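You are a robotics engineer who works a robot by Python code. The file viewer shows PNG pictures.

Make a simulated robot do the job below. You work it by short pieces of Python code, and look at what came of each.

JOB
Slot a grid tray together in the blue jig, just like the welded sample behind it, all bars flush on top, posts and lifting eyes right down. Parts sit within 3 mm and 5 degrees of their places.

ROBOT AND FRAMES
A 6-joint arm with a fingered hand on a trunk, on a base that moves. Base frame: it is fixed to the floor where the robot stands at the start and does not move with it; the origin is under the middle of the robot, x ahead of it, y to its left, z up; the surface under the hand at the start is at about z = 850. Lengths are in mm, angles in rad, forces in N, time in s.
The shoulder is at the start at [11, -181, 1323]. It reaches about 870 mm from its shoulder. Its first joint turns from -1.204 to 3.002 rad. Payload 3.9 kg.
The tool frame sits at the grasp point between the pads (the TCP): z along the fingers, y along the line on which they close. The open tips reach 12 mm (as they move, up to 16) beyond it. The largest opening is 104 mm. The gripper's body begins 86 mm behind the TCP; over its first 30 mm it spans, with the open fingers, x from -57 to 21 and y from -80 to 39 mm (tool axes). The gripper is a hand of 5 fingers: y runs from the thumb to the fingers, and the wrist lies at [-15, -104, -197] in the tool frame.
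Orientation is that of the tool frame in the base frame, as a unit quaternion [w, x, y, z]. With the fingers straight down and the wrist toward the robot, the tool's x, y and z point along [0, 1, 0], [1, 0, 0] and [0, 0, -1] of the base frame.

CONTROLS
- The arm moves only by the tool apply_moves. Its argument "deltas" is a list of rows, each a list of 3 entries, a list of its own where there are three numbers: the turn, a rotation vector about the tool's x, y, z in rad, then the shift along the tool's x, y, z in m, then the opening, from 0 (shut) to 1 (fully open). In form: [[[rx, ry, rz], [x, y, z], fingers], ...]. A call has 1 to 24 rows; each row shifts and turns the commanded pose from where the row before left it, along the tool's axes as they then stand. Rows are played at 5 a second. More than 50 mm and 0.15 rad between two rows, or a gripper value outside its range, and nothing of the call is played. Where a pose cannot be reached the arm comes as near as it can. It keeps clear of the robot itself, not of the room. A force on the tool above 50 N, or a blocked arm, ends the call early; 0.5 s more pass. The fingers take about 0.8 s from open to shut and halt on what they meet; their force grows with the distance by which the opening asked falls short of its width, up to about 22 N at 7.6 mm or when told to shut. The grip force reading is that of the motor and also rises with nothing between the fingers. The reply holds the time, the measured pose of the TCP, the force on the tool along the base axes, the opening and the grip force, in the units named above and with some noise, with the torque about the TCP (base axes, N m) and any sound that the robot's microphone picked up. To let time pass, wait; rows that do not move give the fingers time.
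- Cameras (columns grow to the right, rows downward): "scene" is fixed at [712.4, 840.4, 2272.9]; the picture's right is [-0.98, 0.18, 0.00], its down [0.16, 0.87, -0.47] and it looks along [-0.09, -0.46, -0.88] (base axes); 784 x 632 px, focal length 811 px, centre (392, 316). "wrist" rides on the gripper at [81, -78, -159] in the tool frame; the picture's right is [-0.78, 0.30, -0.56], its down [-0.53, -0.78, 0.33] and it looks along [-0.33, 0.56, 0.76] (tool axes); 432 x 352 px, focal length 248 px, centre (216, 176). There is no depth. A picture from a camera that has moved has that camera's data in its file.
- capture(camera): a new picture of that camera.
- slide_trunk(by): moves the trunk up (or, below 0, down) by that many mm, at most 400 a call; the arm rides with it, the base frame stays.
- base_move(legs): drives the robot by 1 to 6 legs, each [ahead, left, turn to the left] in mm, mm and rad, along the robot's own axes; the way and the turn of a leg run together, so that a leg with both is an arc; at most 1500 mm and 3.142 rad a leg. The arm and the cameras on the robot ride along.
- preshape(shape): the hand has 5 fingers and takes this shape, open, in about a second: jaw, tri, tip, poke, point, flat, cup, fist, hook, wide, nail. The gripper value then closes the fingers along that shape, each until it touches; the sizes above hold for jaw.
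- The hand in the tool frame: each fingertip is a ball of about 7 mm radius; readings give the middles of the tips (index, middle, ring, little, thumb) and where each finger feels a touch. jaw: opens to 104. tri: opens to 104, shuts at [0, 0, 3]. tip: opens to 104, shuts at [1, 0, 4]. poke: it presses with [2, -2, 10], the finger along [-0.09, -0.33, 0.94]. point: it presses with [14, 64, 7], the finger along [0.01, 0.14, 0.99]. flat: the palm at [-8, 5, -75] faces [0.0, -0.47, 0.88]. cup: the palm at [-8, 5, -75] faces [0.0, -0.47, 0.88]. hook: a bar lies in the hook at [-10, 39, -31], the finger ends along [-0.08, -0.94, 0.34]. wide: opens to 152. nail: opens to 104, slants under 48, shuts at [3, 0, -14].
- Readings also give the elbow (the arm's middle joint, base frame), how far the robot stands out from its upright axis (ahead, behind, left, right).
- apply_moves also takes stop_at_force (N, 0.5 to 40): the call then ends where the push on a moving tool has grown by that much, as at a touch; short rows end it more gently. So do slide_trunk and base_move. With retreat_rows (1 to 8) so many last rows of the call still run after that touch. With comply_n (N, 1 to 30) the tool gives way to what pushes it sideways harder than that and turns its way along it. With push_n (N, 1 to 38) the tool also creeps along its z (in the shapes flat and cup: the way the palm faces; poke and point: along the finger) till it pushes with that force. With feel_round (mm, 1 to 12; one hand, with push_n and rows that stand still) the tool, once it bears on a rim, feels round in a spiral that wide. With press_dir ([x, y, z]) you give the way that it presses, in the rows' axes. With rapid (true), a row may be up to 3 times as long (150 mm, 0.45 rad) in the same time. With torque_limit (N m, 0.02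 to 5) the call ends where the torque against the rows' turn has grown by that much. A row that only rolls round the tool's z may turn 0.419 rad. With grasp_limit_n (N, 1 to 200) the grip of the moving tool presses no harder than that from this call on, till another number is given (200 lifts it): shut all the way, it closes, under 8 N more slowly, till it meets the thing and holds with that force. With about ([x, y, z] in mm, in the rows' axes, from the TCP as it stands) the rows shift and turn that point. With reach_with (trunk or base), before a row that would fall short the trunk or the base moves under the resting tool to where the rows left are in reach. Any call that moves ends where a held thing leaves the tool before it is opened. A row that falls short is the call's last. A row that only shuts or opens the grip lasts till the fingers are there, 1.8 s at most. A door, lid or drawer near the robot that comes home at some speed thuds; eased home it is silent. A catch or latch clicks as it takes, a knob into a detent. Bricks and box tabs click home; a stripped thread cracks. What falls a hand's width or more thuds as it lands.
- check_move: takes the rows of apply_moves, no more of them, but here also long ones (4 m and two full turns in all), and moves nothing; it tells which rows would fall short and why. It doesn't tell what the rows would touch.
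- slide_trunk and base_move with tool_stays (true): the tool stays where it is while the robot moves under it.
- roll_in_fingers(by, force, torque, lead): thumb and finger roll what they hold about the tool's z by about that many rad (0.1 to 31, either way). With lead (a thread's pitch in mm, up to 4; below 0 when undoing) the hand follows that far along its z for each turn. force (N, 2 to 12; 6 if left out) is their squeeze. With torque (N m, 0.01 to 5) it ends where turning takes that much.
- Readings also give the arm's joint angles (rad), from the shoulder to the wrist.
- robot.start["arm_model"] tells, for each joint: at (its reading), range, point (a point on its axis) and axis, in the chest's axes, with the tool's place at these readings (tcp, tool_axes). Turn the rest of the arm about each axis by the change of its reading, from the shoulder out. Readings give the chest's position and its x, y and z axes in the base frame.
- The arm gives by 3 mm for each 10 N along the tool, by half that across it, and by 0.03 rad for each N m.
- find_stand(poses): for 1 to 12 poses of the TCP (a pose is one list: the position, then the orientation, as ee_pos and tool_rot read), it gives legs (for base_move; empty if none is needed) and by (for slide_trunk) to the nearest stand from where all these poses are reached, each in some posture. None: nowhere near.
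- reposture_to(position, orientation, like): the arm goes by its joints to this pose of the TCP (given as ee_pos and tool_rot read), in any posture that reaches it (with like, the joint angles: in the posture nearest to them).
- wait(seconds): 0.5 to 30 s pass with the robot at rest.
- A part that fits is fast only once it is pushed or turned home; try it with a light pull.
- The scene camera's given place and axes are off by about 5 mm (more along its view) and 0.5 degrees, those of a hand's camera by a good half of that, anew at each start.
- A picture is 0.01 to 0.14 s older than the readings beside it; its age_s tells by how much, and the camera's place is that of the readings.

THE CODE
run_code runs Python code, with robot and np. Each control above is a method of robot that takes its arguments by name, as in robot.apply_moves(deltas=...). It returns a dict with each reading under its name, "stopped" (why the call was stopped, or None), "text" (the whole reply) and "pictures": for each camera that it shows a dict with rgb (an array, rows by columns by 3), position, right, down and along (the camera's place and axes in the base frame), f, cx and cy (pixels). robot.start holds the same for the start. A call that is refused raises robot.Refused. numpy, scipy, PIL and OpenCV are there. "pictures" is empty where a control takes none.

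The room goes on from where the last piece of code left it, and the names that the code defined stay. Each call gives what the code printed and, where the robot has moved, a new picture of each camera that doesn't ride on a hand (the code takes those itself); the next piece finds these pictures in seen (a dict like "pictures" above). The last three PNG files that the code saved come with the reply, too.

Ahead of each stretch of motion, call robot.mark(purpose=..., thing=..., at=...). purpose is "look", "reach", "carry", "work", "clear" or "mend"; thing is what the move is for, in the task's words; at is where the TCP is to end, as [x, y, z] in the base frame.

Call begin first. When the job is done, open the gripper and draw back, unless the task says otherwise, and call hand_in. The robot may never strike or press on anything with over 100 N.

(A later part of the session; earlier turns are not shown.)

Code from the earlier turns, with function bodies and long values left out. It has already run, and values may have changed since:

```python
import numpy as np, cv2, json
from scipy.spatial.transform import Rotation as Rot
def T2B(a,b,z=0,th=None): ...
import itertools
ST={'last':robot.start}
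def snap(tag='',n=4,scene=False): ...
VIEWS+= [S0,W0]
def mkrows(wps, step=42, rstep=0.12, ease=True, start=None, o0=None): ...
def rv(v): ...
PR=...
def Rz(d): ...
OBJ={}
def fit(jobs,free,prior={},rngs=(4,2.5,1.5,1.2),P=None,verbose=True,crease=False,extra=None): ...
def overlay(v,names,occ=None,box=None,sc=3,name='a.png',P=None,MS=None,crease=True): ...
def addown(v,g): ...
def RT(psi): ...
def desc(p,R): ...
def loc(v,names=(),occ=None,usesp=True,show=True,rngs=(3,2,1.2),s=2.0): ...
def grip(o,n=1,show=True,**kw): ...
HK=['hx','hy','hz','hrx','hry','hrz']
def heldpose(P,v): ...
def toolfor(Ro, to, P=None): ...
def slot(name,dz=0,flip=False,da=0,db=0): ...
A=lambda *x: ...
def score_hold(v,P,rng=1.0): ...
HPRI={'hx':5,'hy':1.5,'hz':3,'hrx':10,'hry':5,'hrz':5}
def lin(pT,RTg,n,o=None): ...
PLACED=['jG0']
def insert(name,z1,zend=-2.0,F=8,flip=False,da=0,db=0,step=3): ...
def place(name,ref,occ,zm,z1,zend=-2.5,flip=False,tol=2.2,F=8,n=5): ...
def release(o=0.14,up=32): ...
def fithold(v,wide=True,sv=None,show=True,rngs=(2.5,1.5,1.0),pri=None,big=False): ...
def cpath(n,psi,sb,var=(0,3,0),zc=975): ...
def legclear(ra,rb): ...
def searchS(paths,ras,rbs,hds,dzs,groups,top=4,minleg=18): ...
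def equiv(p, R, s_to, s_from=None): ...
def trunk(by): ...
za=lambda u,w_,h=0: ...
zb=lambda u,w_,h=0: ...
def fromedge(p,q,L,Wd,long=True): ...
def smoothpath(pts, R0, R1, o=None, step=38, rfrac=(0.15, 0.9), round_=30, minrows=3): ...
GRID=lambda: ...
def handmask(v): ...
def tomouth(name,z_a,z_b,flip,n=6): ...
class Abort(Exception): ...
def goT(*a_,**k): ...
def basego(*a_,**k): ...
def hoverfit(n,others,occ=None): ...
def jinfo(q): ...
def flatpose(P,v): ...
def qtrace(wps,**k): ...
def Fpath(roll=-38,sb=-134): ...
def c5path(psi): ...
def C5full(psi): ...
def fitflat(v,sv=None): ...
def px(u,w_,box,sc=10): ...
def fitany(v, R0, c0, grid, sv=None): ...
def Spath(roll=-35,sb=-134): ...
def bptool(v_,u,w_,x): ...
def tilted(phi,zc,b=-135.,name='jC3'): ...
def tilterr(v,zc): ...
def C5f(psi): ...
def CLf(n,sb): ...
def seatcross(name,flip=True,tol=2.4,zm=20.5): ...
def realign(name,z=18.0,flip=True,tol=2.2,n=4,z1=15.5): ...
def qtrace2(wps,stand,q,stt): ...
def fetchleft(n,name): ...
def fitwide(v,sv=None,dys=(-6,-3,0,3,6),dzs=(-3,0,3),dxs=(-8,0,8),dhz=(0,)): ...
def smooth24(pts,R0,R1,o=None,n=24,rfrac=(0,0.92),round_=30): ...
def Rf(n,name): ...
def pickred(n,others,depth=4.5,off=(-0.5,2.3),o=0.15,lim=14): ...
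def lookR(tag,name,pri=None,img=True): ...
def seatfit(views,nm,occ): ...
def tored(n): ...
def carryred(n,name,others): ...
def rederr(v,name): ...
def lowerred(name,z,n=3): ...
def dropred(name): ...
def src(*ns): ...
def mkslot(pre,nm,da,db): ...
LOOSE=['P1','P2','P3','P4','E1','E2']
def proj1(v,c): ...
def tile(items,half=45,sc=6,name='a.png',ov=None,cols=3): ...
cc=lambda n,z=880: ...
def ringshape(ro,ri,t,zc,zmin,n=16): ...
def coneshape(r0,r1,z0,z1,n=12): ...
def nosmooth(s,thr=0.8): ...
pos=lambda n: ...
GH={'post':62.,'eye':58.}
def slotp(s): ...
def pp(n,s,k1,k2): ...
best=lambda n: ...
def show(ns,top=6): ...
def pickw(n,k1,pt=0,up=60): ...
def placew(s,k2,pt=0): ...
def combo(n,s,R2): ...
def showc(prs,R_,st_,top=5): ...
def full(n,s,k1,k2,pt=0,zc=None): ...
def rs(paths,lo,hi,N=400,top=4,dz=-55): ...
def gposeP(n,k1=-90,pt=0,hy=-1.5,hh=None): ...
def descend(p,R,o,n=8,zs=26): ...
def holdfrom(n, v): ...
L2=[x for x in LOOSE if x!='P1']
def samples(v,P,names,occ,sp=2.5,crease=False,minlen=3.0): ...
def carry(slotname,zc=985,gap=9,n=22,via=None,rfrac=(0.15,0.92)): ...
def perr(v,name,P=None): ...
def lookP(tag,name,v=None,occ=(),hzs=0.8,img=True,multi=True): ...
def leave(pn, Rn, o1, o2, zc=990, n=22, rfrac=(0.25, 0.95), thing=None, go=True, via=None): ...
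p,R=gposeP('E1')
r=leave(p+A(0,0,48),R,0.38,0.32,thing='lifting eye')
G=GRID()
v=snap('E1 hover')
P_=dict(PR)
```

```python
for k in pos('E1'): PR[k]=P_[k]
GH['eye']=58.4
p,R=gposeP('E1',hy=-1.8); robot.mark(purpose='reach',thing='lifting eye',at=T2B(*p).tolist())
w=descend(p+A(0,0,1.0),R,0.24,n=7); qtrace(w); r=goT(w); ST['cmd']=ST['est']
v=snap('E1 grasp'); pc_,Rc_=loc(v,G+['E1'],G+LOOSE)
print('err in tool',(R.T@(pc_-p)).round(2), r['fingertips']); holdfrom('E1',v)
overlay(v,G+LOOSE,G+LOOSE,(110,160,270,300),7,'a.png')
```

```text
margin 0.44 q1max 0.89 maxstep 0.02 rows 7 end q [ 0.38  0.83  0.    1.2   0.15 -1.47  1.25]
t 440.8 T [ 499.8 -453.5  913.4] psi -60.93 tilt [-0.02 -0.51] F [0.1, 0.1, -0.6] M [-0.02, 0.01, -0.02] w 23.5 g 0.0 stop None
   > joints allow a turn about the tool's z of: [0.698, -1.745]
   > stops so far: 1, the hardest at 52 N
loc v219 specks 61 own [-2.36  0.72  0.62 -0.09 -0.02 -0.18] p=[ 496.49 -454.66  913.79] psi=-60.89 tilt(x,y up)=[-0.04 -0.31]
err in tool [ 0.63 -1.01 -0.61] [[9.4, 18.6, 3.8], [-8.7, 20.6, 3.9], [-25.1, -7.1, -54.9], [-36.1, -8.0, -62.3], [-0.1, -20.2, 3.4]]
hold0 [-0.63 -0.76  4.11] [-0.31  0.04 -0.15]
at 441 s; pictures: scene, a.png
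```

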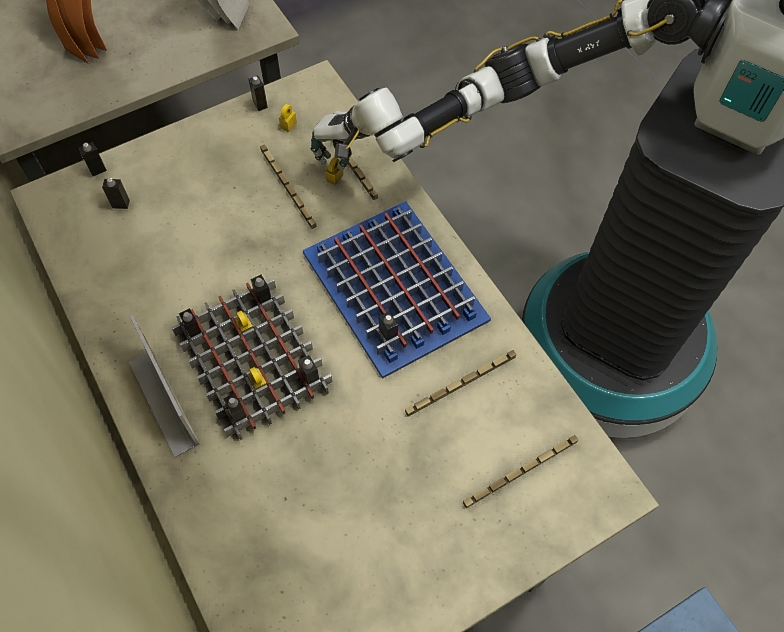

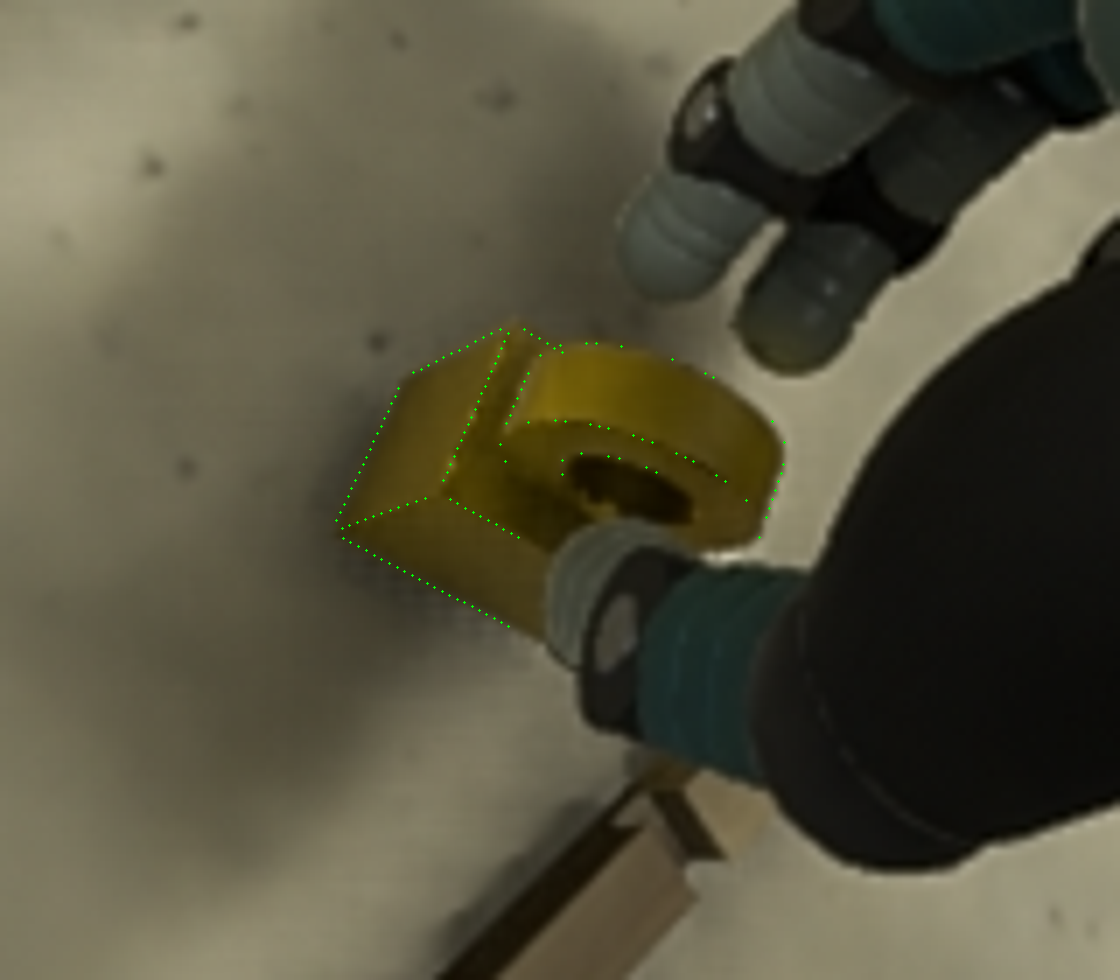

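```python
r=grip(0.0,grasp_limit_n=14); print(r['fingertips'],r['touch'])
v=snap('E1 closed'); L2=[x for x in LOOSE if x!='E1']; loc(v,G,G+L2+['h'])
HM2=np.zeros((352,432),np.uint8)
cv2.fillPoly(HM2,[np.array([(186,226),(200,220),(213,224),(224,228),(230,218),(237,211),(249,200),(262,191),(262,130),(300,118),(432,118),(432,352),(225,352),(205,275),(186,262),(184,242)],np.int32)],1); ST['HM']=HM2
hz0=ST['est'][0][2]-PR['zt']-PR['hh']
fit([(v,['h'])],HK,dict(HPRI,hz=(0.5*(hz0+PR['hz']),0.5)),rngs=(3,2,1.2),crease=True)
overlay(v,G+['h'],G+['h'],(110,160,270,300),7,'a.png')
```

```text
t 442.5 T [ 499.7 -453.8  913.4] psi -60.77 tilt [ 0.04 -0.36] F [-0.8, -0.6, 0.4] M [0.0, 0.02, -0.03] w 4.0 g 14.8 stop None
   > mean force: [0.13, -0.19, 0.66]
   > touch: [[9.6, 3.7, 3.9], [-8.0, 4.9, 3.6], -, -, [1.4, -5.8, 2.8]]
   > joints allow a turn about the tool's z of: [0.698, -1.745]
   > stops so far: 1, the hardest at 52 N
[[9.6, 7.6, 4.3], [-7.9, 10.0, 2.5], [-25.3, -7.8, -62.0], [-35.8, -8.6, -67.4], [0.1, -11.1, 3.1]] [[9.6, 3.7, 3.9], [-8.0, 4.9, 3.6], None, None, [1.4, -5.8, 2.8]]
Traceback (most recent call last):
  File "code221", line 2, in <module>
    v=snap('E1 closed'); L2=[x for x in LOOSE if x!='E1']; loc(v,G,G+L2+['h'])
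                                                           ~~~^^^^^^^^^^^^^^^^
  File "code33", line 22, in loc
    if names: fit([(v,list(names),list(occ or names))],fr,pri,rngs=rngs,crease=True,extra=ex,verbose=False)
              ~~~^^^^^^^^^^^^^^^^^^^^^^^^^^^^^^^^^^^^^^^^^^^^^^^^^^^^^^^^^^^^^^^^^^^^^^^^^^^^^^^^^^^^^^^^^^
  File "code22", line 151, in fit
    r0=resid(P,MS); p0=pri(P); J=np.zeros((len(r0)+len(p0),len(free)))
  File "code22", line 141, in resid
    return np.concatenate(o)
           ~~~~~~~~~~~~~~^^^
ValueError: need at least one array to concatenate
at 443 s; pictures: scene
```

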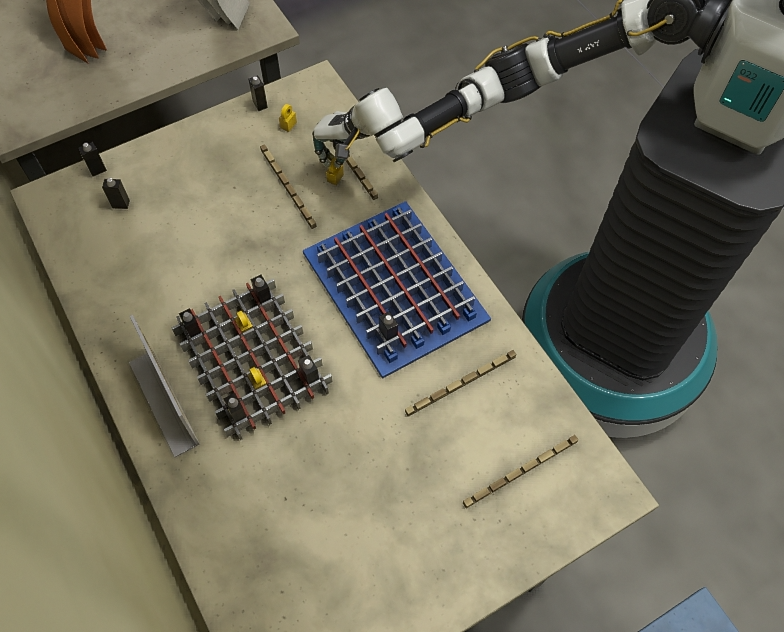

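```python
loc(v)
HM2=np.zeros((352,432),np.uint8)
cv2.fillPoly(HM2,[np.array([(188,226),(200,220),(213,224),(224,228),(230,218),(237,211),(249,200),(262,191),(262,130),(300,118),(432,118),(432,352),(225,352),(205,275),(188,262),(186,242)],np.int32)],1); ST['HM']=HM2
hz0=ST['est'][0][2]-PR['zt']-PR['hh']
fit([(v,['h'])],HK,dict(HPRI,hz=(0.5*(hz0+PR['hz']),0.5)),rngs=(3,2,1.2),crease=True)
overlay(v,['h'],['h'],(110,160,270,300),7,'a.png')
```

```text
loc v220 specks 68 own [-2.96  1.52 -0.01 -0.04  0.04 -0.  ] p=[ 496.06 -455.1   912.85] psi=-60.93 tilt(x,y up)=[-0.01 -0.21]
n 65 mad 0.081 hx=-0.31±0.49 hy=-1.74±0.46 hz=3.70±0.49 hrx=-0.05±0.64 hry=0.07±0.83 hrz=-3.08±1.22
at 443 s; pictures: a.png
```

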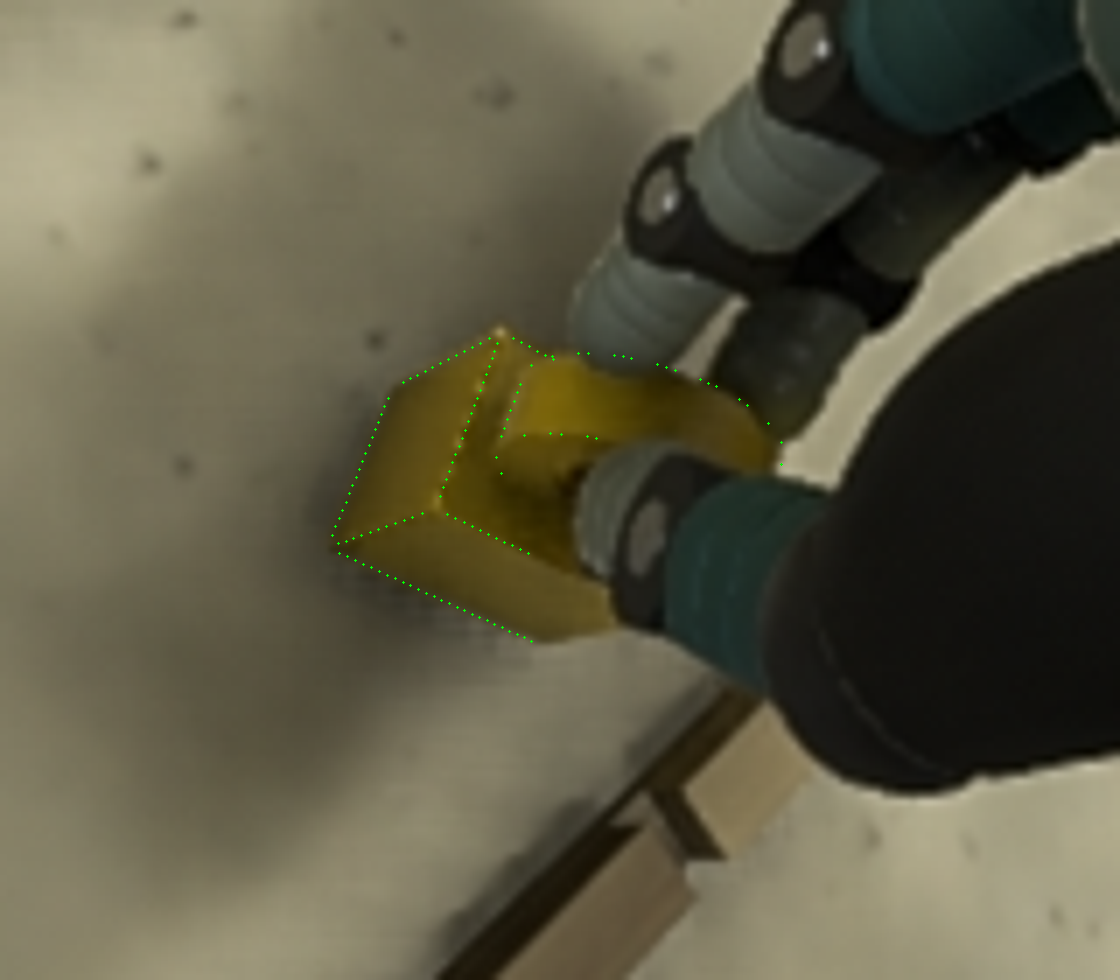

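```python
w=carry('jEa',zc=985); W,Q=qtrace(w); rows=mkrows(w,42,start=ST['est']); print(len(rows))
if W>0.1 and len(rows)<=24:
    robot.mark(purpose='carry',thing='lifting eye',at=T2B(*toolfor(*slot('jEa'))[0]).tolist())
    r=goT(w); print(r['fingertips'],r['touch']); ST['cmd']=ST['est']
    LOOSE.remove('E1')
    v,sv=lookP('E1 over','jEa')
```

```text
margin 0.35 q1max 0.9 maxstep 0.08 rows 22 end q [ 0.7   0.22  0.    1.37 -0.08 -1.46  0.41]
22
t 447.3 T [537.1 -92.6 964.5] psi -2.71 tilt [-0.25  0.04] F [0.5, -0.8, -2.5] M [0.03, -0.03, 0.04] w 4.6 g 14.0 stop None
   > touch: [[9.8, 4.6, 6.5], [-8.4, 5.0, 2.9], -, -, [1.7, -4.5, 3.0]]
   > joints allow a turn about the tool's z of: [1.396, -1.571]
   > stops so far: 1, the hardest at 52 N
[[9.8, 9.2, 4.4], [-7.9, 10.0, 2.5], [-24.7, -3.6, -64.4], [-37.4, -4.8, -70.4], [1.7, -9.8, 2.9]] [[9.8, 4.6, 6.5], [-8.4, 5.0, 2.9], None, None, [1.7, -4.5, 3.0]]
loc v221 specks 41 own [ 0.19 -1.16 -0.07  0.05  0.11 -0.09] p=[537.89 -94.   963.55] psi=-2.65 tilt(x,y up)=[-0.2  -0.01]
score 39.1
n 63 mad 0.145 hx=0.41±0.49 hy=-1.91±0.51 hz=3.75±0.76 hrx=4.75±0.54 hry=-1.56±0.63 hrz=-0.10±0.98
 foot err a,b [-3.51 -1.21] foot above grid top 8.64 rot about a,b,z [-1.66  4.79 -2.8 ]
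n 70 mad 0.152 hx=0.42±0.49 hy=-1.93±0.51 hz=3.80±0.73 hrx=4.70±0.53 hry=-1.59±0.62 hrz=-0.06±0.97
 foot err a,b [-3.48 -1.23] foot above grid top 8.6 rot about a,b,z [-1.69  4.75 -2.84]
at 447 s; pictures: scene, w.png, s.png
```

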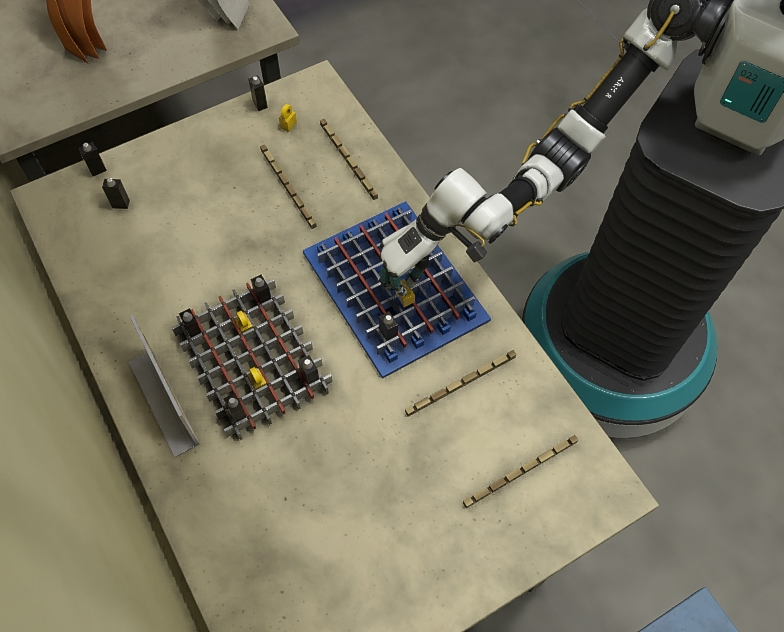

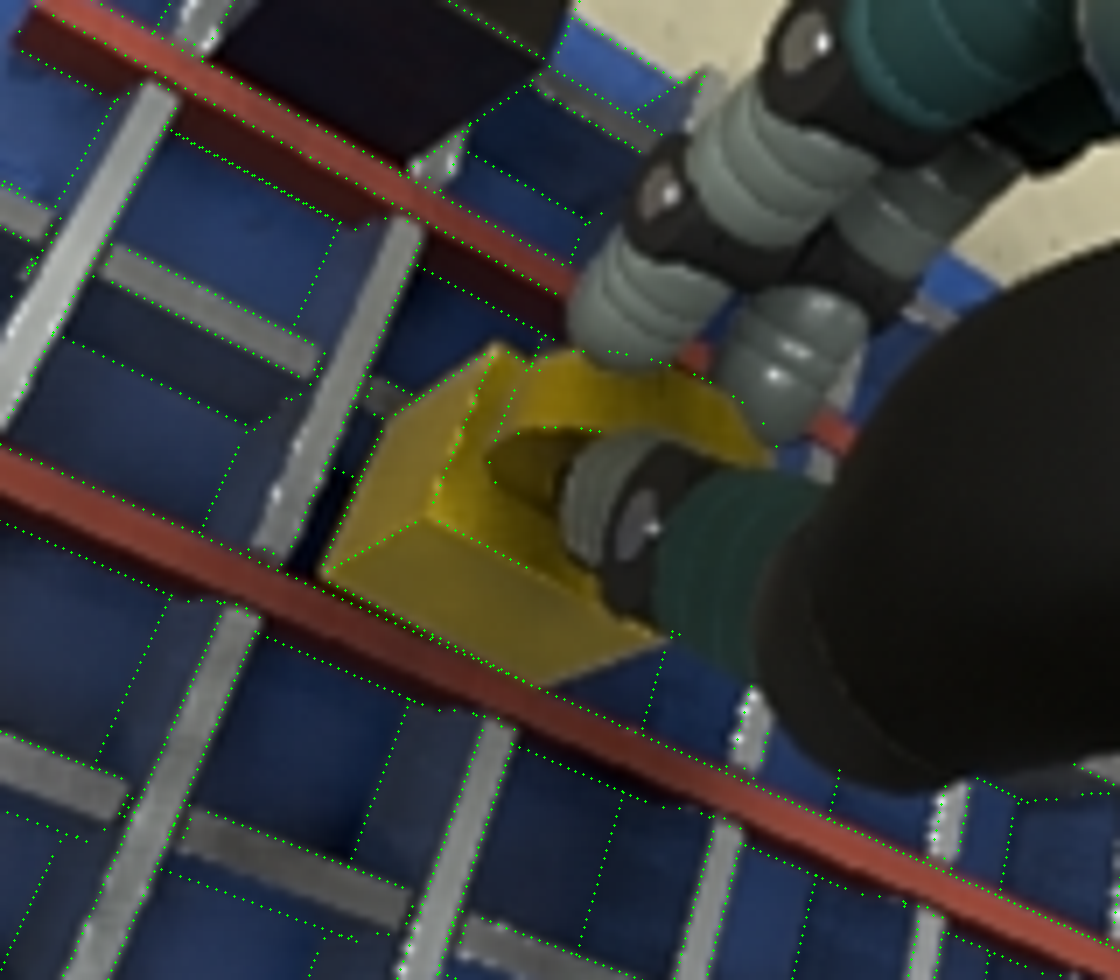

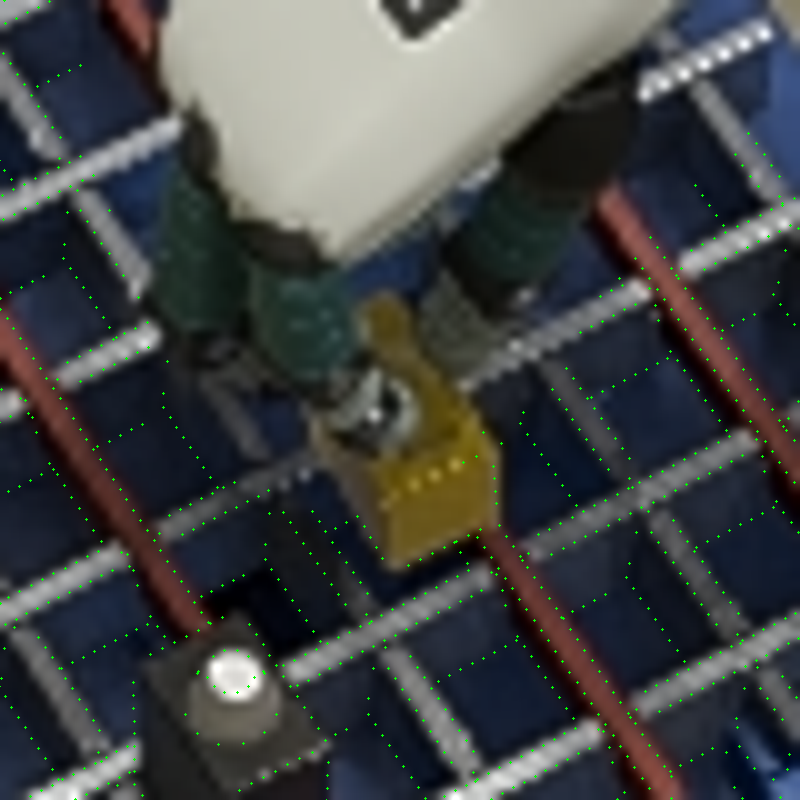

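```python
p1,R1=toolfor(*slot('jEa',PR['H']+2.5))
r=goT(lin(p1,R1,4)); ST['cmd']=ST['est']; print(r['fingertips'],r['touch'])
v,sv=lookP('E1 low','jEa')
```

```text
t 448.4 T [535.1 -93.8 962.8] psi 0.06 tilt [1.4  5.18] F [-0.4, 0.5, 4.3] M [-0.06, 0.04, -0.03] w 3.9 g 13.8 stop None
   > touch: [-, [-3.4, 5.6, 9.8], -, -, -]
   > joints allow a turn about the tool's z of: [1.571, -1.745]
   > stops so far: 1, the hardest at 52 N
[[8.2, 4.7, 2.7], [-7.9, 9.1, 2.8], [-24.7, -3.6, -64.4], [-37.4, -4.8, -70.4], [2.0, -3.7, 0.9]] [None, [-3.4, 5.6, 9.8], None, None, None]
loc v223 specks 47 own [ 1.53 -0.03  0.1  -0.    0.16  0.05] p=[535.62 -94.54 962.51] psi=0.02 tilt(x,y up)=[1.4  5.12]
score 29.8
n 52 mad 0.176 hx=0.51±0.61 hy=-3.57±0.58 hz=3.97±0.76 hrx=12.64±0.77 hry=-5.83±0.72 hrz=8.37±1.16
 foot err a,b [-10.18  -3.61] foot above grid top 7.54 rot about a,b,z [-4.08  7.61 -8.62]
n 56 mad 0.162 hx=0.57±0.61 hy=-3.66±0.57 hz=4.00±0.76 hrx=12.49±0.77 hry=-5.90±0.72 hrz=8.56±1.16
 foot err a,b [-10.14  -3.6 ] foot above grid top 7.49 rot about a,b,z [-4.14  7.47 -8.81]
at 448 s; pictures: scene, w.png, s.png
```

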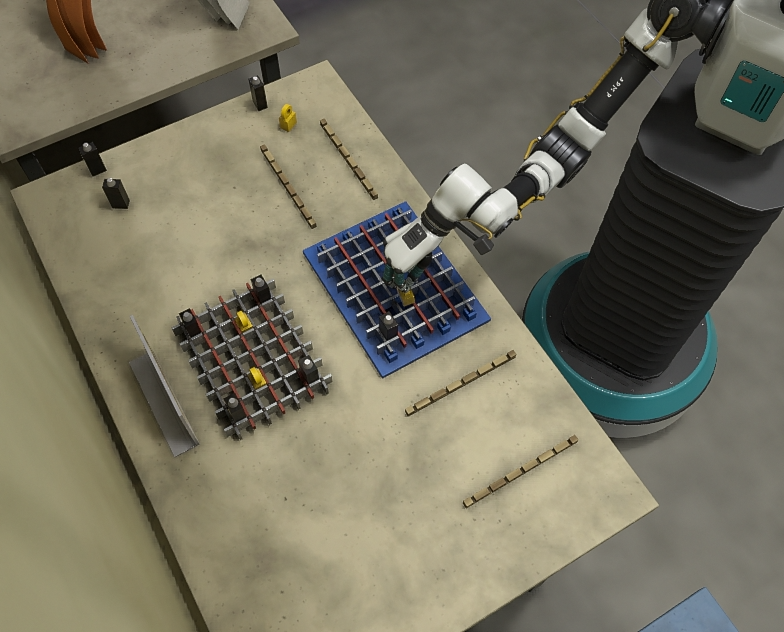

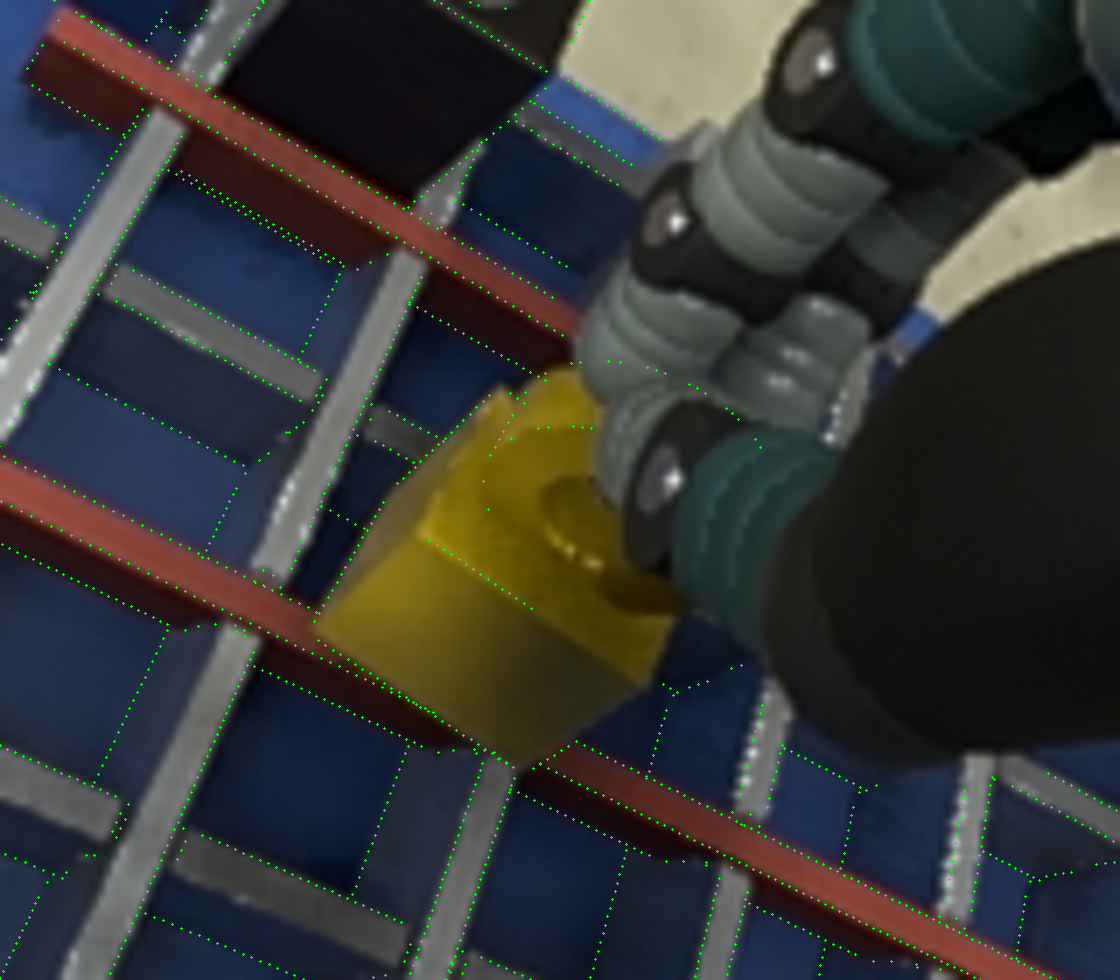

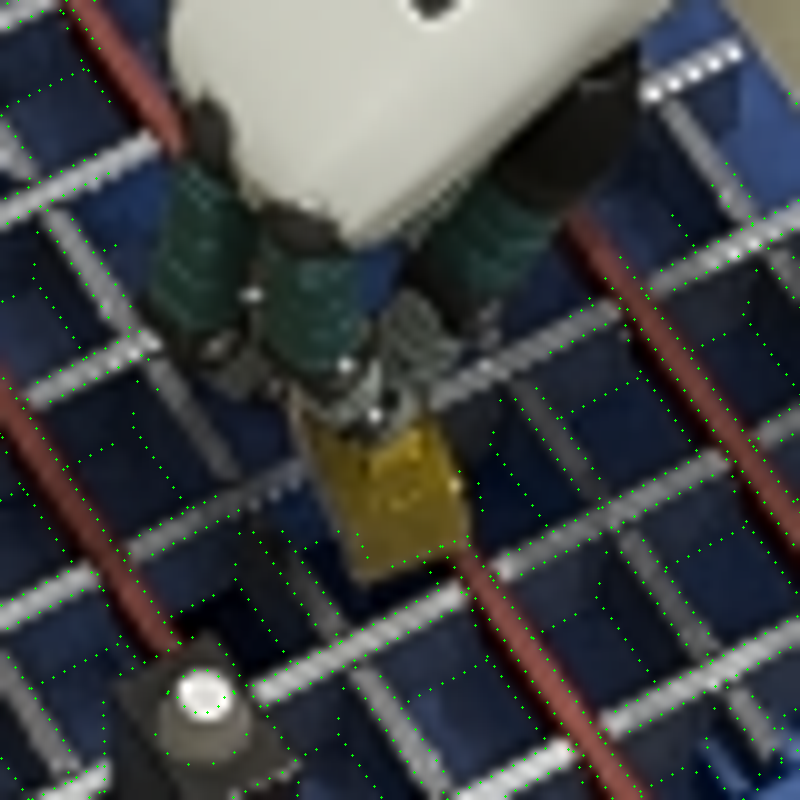

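```python
HM3=np.zeros((352,432),np.uint8)
cv2.fillPoly(HM3,[np.array([(191,205),(193,190),(215,160),(262,130),(300,118),(432,118),(432,352),(225,352),(218,255),(206,249),(198,245),(193,228)],np.int32)],1); ST['HM']=HM3
G=GRID(); base=dict(PR); out=[]
pr=dict(hx=5,hy=5,hz=5,hrx=12,hry=10,hrz=10)
for hz,rx,ry,rz in itertools.product((8,12,16),(10,18,25),(-8,0),(0,8)):
    P=dict(base); P.update(hz=hz,hrx=rx,hry=ry,hrz=rz); P['hx']=base['hx']-(hz-4)*0.4; P['hy']=base['hy']+(hz-4)*0.3+(rx-12.6)*0.5
    try: fit([(v,['h']),(sv,['h'],G+['h'])],HK,pr,rngs=(5,3,2,1.2),P=P,crease=True,verbose=False)
    except Exception as e: continue
    out.append((score_hold(v,P),score_hold(sv,P),P))
out.sort(key=lambda x:-x[0]-x[1])
for s1,s2,P in out[:6]: print(round(s1,1),round(s2,1),[round(float(P[k]),1) for k in HK]); perr(v,'jEa',P)
for k in HK: PR[k]=float(out[0][2][k])
overlay(v,['h'],G+['h'],(130,190,230,290),11,'w.png'); u=proj1(sv,heldpose(PR,v)[1]+A(0,0,30)).astype(int); overlay(sv,['h'],G+['h'],(u[0]-25,u[1]-25,u[0]+25,u[1]+25),16,'s.png')
```

```text
48.0 3.0 [-0.6, -2.6, 8.3, 12.3, -6.1, 9.0]
 foot err a,b [-8.6  -4.81] foot above grid top 3.26 rot about a,b,z [-4.29  7.31 -9.22]
47.9 3.0 [-0.6, -2.7, 8.3, 12.3, -6.1, 9.0]
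 foot err a,b [-8.61 -4.79] foot above grid top 3.3 rot about a,b,z [-4.3   7.29 -9.31]
47.6 3.2 [-0.8, -2.5, 8.6, 12.4, -6.0, 8.8]
 foot err a,b [-8.51 -4.9 ] foot above grid top 2.93 rot about a,b,z [-4.22  7.4  -9.09]
47.5 3.3 [-0.8, -2.5, 8.6, 12.4, -6.0, 8.9]
 foot err a,b [-8.52 -4.87] foot above grid top 2.95 rot about a,b,z [-4.18  7.41 -9.16]
47.6 3.2 [-0.7, -2.5, 8.6, 12.4, -6.0, 8.9]
 foot err a,b [-8.53 -4.87] foot above grid top 2.99 rot about a,b,z [-4.22  7.39 -9.19]
47.3 3.3 [-0.8, -2.5, 8.7, 12.5, -5.9, 8.8]
 foot err a,b [-8.5 -4.9] foot above grid top 2.89 rot about a,b,z [-4.17  7.43 -9.06]
at 448 s; pictures: w.png, s.png
```

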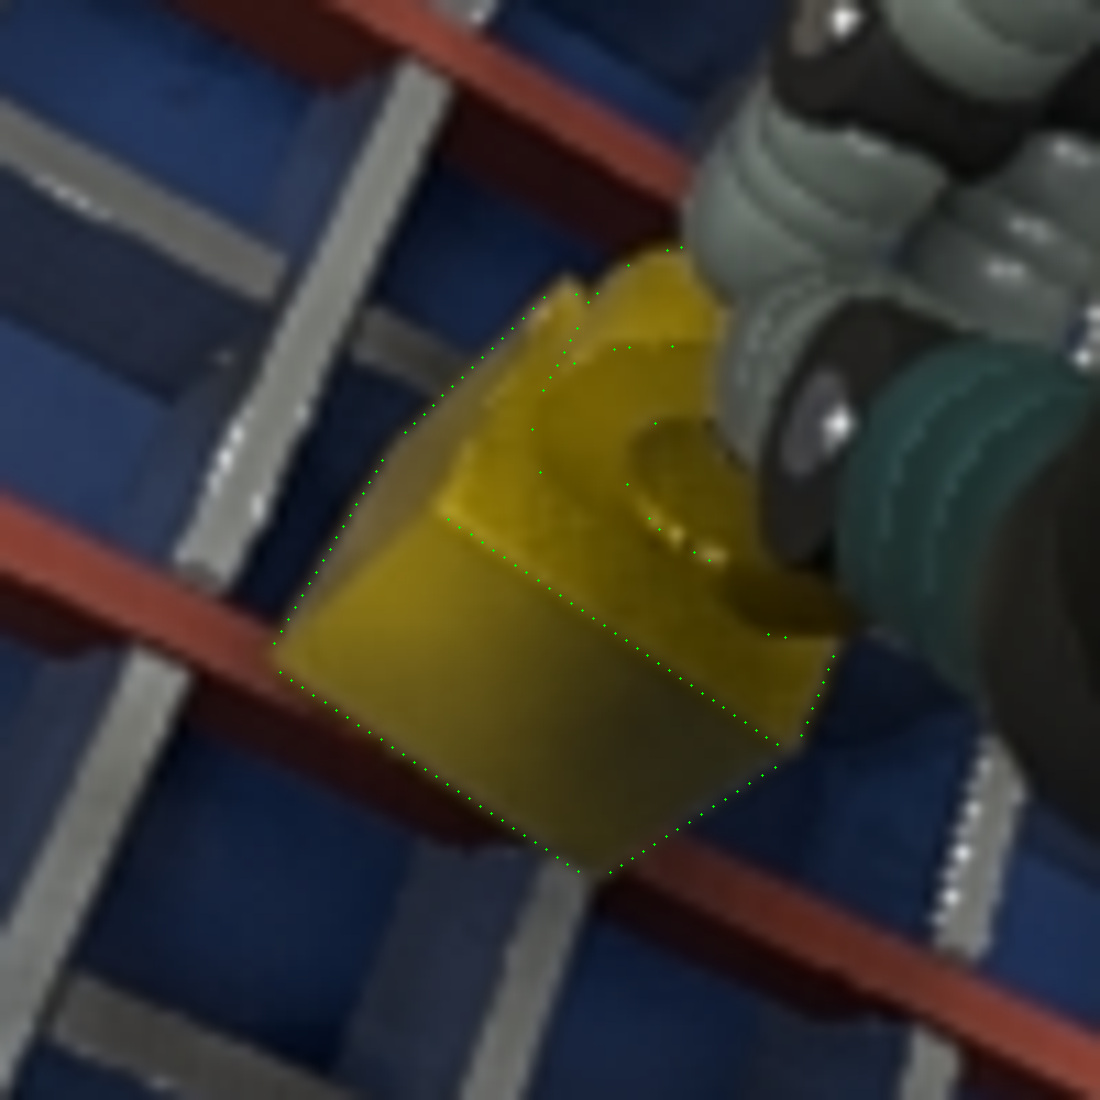

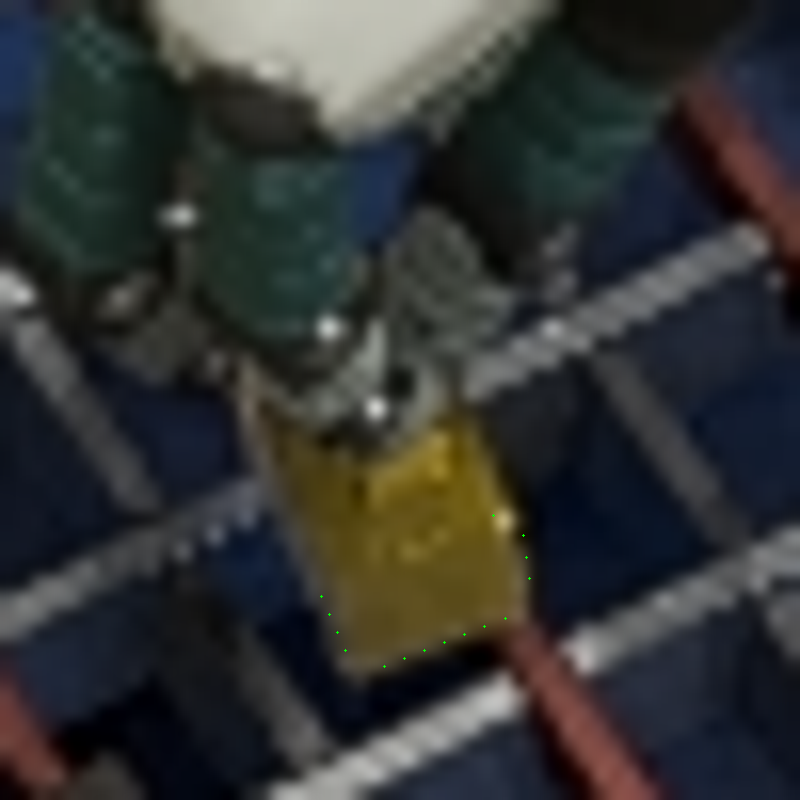

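```python
print('cmd',desc(*ST['cmd'])); print('est',desc(*ST['est']))
v=snap('E1 slipped',n=10); loc(v,G,G+['h']); sv=snap('s',scene=True,n=10); g='v%d'%(len(VIEWS)-1); addown(sv,g); sv['piv_'+g]=A(520,-154,885); sv['twin']=v
fit([(sv,G,G+['h'])],[g+'a',g+'b',g+'y'],{g+'a':1,g+'b':1,g+'y':0.1},rngs=(1.5,1.0),crease=True,verbose=False)
for hz,s in ((10,20),(11.3,0.2),(13,0.2)):
    P=dict(PR); P['hx']-=(hz-P['hz'])*0.33; P['hy']+=(hz-P['hz'])*0.1; P['hz']=hz
    fit([(v,['h']),(sv,['h'],G+['h'])],HK,dict(hx=5,hy=5,hz=(hz,s),hrx=12,hry=10,hrz=10),rngs=(2,1.5,1.0),P=P,crease=True); perr(v,'jEa',P); print(score_hold(v,P))
    if hz==11.3: Pm=P
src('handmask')
```

```text
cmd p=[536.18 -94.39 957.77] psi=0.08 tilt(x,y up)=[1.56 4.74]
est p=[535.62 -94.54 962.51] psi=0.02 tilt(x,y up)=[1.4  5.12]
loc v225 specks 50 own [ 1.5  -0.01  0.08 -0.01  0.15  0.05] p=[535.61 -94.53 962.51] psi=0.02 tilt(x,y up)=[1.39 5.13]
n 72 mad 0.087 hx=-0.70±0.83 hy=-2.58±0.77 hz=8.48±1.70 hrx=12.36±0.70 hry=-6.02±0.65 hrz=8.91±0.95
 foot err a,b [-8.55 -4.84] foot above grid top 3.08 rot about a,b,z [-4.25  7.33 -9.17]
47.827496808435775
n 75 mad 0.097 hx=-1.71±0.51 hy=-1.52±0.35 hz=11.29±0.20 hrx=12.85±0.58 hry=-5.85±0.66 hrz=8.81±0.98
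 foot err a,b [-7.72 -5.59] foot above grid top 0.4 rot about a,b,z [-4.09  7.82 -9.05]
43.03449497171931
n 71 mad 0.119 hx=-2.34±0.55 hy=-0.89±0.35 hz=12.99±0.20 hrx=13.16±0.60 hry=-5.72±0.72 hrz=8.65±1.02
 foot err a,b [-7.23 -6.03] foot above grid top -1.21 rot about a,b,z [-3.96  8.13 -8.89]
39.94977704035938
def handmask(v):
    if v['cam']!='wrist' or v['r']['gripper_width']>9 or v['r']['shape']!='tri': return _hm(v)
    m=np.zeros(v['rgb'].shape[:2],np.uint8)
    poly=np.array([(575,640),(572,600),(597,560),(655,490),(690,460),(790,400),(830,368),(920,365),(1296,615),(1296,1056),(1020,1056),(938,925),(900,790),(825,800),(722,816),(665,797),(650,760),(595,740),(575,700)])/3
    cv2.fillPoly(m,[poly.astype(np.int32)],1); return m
at 448 s; pictures: none, as the robot has not moved
```

```python
for k in HK: PR[k]=float(Pm[k])
Ro,to=heldpose(PR,v)
PR.update(Fa=to[0],Fb=to[1],Fz=to[2]); rr=np.degrees(Rot.from_matrix(Ro@Rz(81).T).as_rotvec()) if Ro[1,0]>0 else np.degrees(Rot.from_matrix(Ro@Rz(180)@Rz(81).T).as_rotvec())
PR.update(Fra=rr[0],Frb=rr[1],Fry=rr[2]); print(to,rr)
OBJ['F']=('eye',lambda P,v_:(rv(np.radians([P['Fra'],P['Frb'],P['Fry']]))@Rz(81),A(P['Fa'],P['Fb'],P['Fz'])))
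FK=['Fa','Fb','Fz','Fra','Frb','Fry']
p0,R0=ST['est']; p1=p0+A(-9.3,-4.9,2.5)
robot.mark(purpose='mend',thing='lifting eye',at=T2B(*p1).tolist())
r=goT(lin(p1,R0,6)); print(r['fingertips'],r['touch']); ST['cmd']=ST['est']
v=snap('E1 upright',n=6); loc(v,G,G+['F']); v['mask']=HM3
PR.update(Fra=0.,Frb=0.,Fz=to[2]-0.4)
fit([(v,['F'],G+['F'])],FK,dict(Fa=3,Fb=3,Fz=(893.1,0.4),Fra=5,Frb=5,Fry=5),rngs=(4,3,2,1.2),crease=True)
print('rel slot',(A(PR['Fa'],PR['Fb'],PR['Fz'])-slotp('Ea')).round(2))
overlay(v,G+['F'],G+['F'],(110,160,270,300),7,'w.png')
```

```text
[526.86487033 -99.46490225 893.38357628] [-3.44015856  8.12035446  0.17511401]
t 449.9 T [527.1 -98.7 962.6] psi -0.04 tilt [1.43 5.01] F [0.1, 1.3, 2.2] M [0.01, -0.01, 0.0] w 3.3 g 13.9 stop None
   > touch: [-, [-4.0, 5.0, 10.1], -, -, -]
   > joints allow a turn about the tool's z of: [1.745, -1.745]
   > stops so far: 1, the hardest at 52 N
[[8.3, 4.1, 2.8], [-7.8, 8.0, 2.9], [-24.7, -3.6, -64.4], [-37.4, -4.8, -70.4], [1.2, -3.7, 0.7]] [None, [-4.0, 5.0, 10.1], None, None, None]
loc v227 specks 48 own [ 0.59 -0.19  0.5  -0.06  0.15 -0.07] p=[526.38 -98.82 963.26] psi=0.04 tilt(x,y up)=[1.43 5.  ]
n 77 mad 0.143 Fa=525.94±0.31 Fb=-100.14±0.34 Fz=893.15±0.40 Fra=0.28±0.68 Frb=-0.10±0.48 Fry=7.42±0.87
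rel slot [-8.65 -6.27 29.17]
at 450 s; pictures: scene, w.png
```

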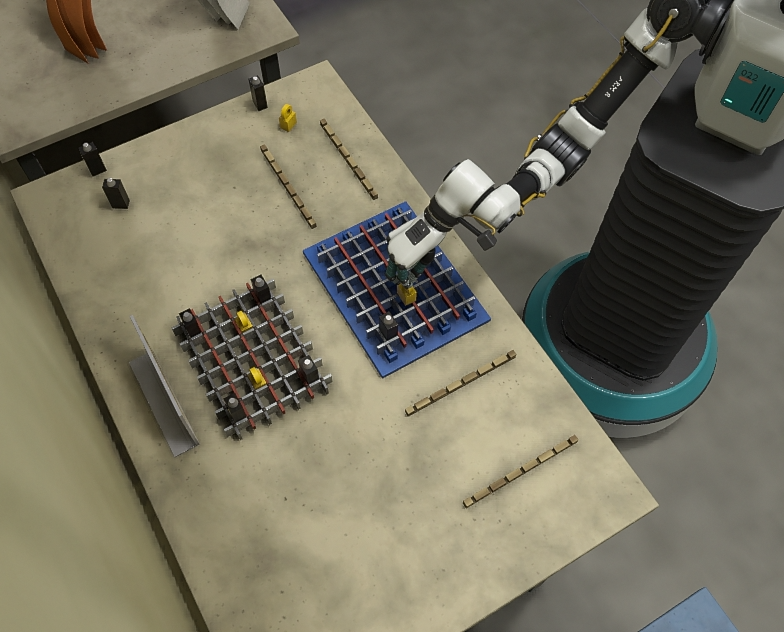

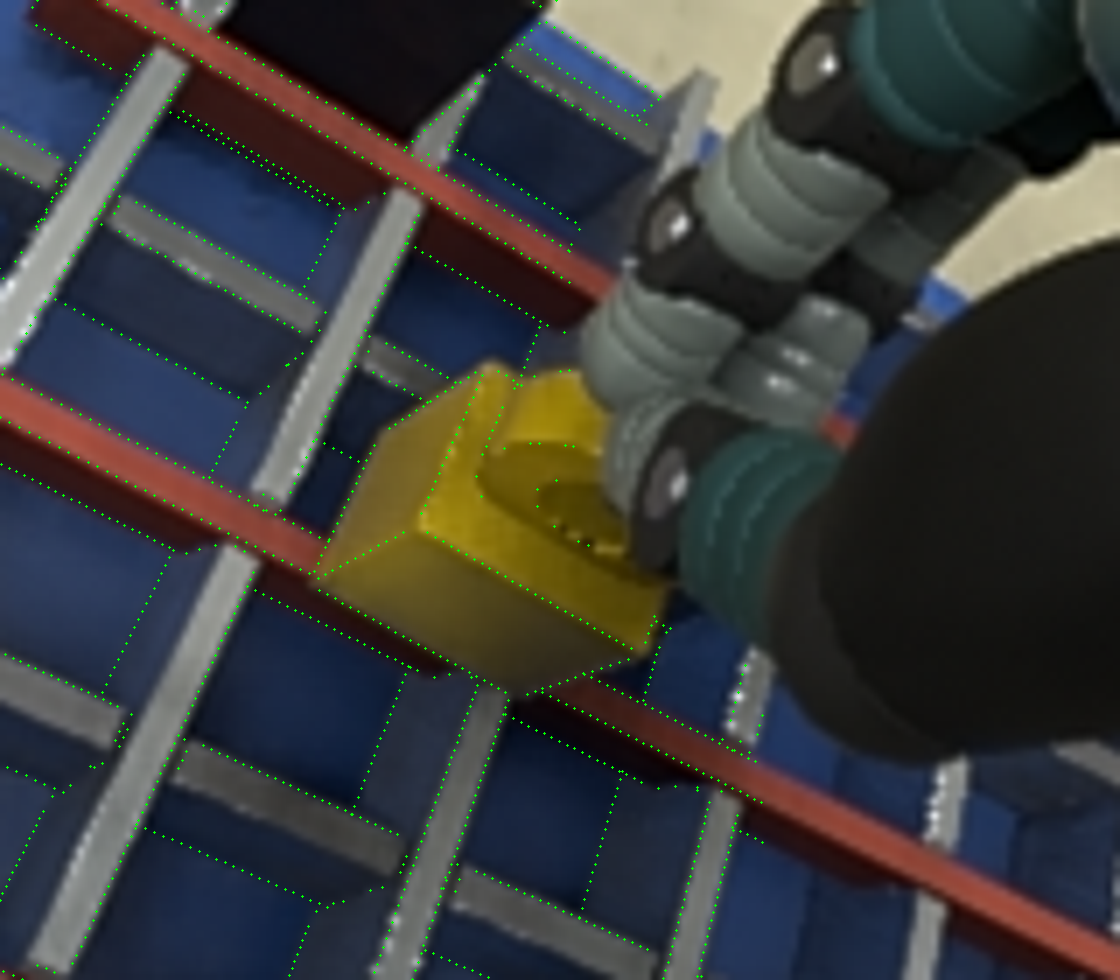

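```python
PR.update(E1a=PR['Fa'],E1b=PR['Fb'],E1y=81+PR['Fry']); PR.update(Fra=0.,Frb=0.,Fz=893.0)
p0,R0=ST['est']; GH['eye']=28.5
Rg=RT(PR['E1y']-90); pg=A(PR['Fa'],PR['Fb'],893+28.5)-Rg@A(0,-1.5,3.5)
# commanded pose is about 2.5 mm below the measured one
ST['est']=(p0-A(0,0,2.5),R0)
up=p0+A(0,0,8); mid=A(pg[0],pg[1],p0[2]+8)
w=[(p0+A(0,0,1),R0,0.0,49),(p0+A(0,0,6),R0,0.0,49),(up,R0,0.05,49),(0.5*(up+mid),R0@rv(0.5*Rot.from_matrix(R0.T@Rg).as_rotvec()),0.25,49),(mid-A(0,0,1),Rg,0.4,49)]
w+=[(mid+(pg+A(0,0,1)-mid)*s,Rg,0.4,49) for s in (0.08,0.25,0.5,0.75,0.92,1.0)]
qtrace(w); robot.mark(purpose='mend',thing='lifting eye',at=T2B(*pg).tolist())
r=goT(w); print(r['fingertips'],r['touch']); ST['cmd']=ST['est']
v=snap('E1 regrip',n=6); pc_,Rc_=loc(v,G,G+['F'])
P=dict(PR); fit([(v,['F'],G+['F'])],FK,dict(Fa=3,Fb=3,Fz=(893.0,0.3),Fra=5,Frb=5,Fry=5),rngs=(3,2,1.2),crease=True,P=P)
print('err in tool',(Rg.T@(pc_-pg)).round(2))
overlay(v,G+['F'],G+['F'],(110,140,290,300),6,'w.png')
```

```text
margin 0.37 q1max 0.26 maxstep 0.05 rows 11 end q [ 0.61  0.24  0.    1.38 -0.05 -1.39  0.41]
t 452.5 T [ 526.5 -100.   926.8] psi -1.31 tilt [ 0.12 -0.23] F [0.7, 1.0, -0.1] M [-0.04, 0.02, -0.02] w 40.1 g 0.1 stop None
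   > joints allow a turn about the tool's z of: [1.396, -1.571]
   > stops so far: 1, the hardest at 52 N
Traceback (most recent call last):
  File "code228", line 10, in <module>
    r=goT(w); print(r['fingertips'],r['touch']); ST['cmd']=ST['est']
                                    ~^^^^^^^^^
KeyError: 'touch'
at 452 s; pictures: scene
```

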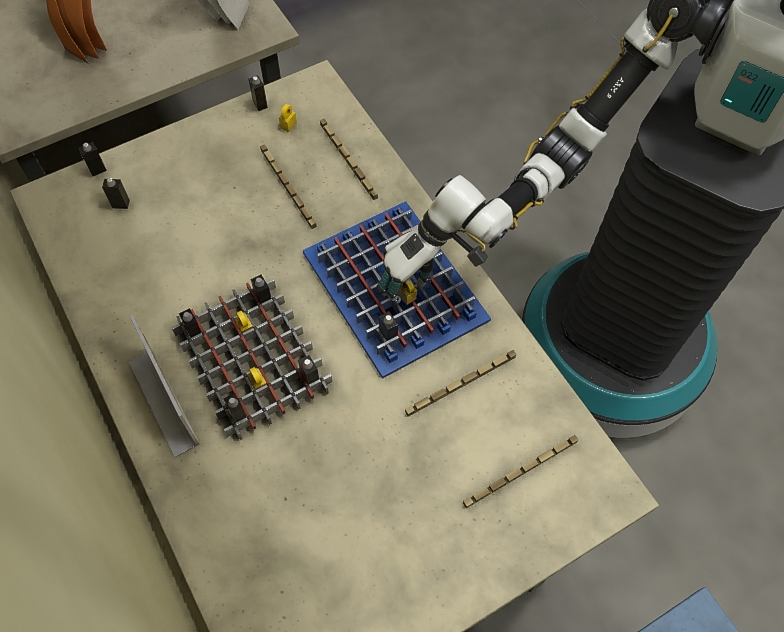

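```python
ST['cmd']=ST['est']; print(r['fingertips'])
v=snap('E1 regrip',n=6); pc_,Rc_=loc(v,G,G+['F'])
P=dict(PR); fit([(v,['F'],G+['F'])],FK,dict(Fa=3,Fb=3,Fz=(893.0,0.3),Fra=5,Frb=5,Fry=5),rngs=(3,2,1.2),crease=True,P=P)
print('err in tool',(Rg.T@(pc_-pg)).round(2))
overlay(v,G+['F'],G+['F'],(110,140,290,300),6,'w.png')
```

```text
[[9.0, 28.6, 3.5], [-9.5, 28.0, 4.4], [-24.7, -6.9, -55.7], [-36.9, -6.6, -62.3], [0.1, -28.4, 2.8]]
loc v228 specks 20 own [ 0.34 -0.48  1.31 -0.03  0.13  0.  ] p=[ 526.58 -100.41  925.91] psi=-1.44 tilt(x,y up)=[ 0.09 -0.16]
n 76 mad 0.144 Fa=525.24±0.40 Fb=-102.06±0.33 Fz=893.03±0.30 Fra=-0.15±0.59 Frb=0.18±0.43 Fry=15.89±0.90
err in tool [-0.25 -0.85 -0.91]
at 452 s; pictures: w.png
```

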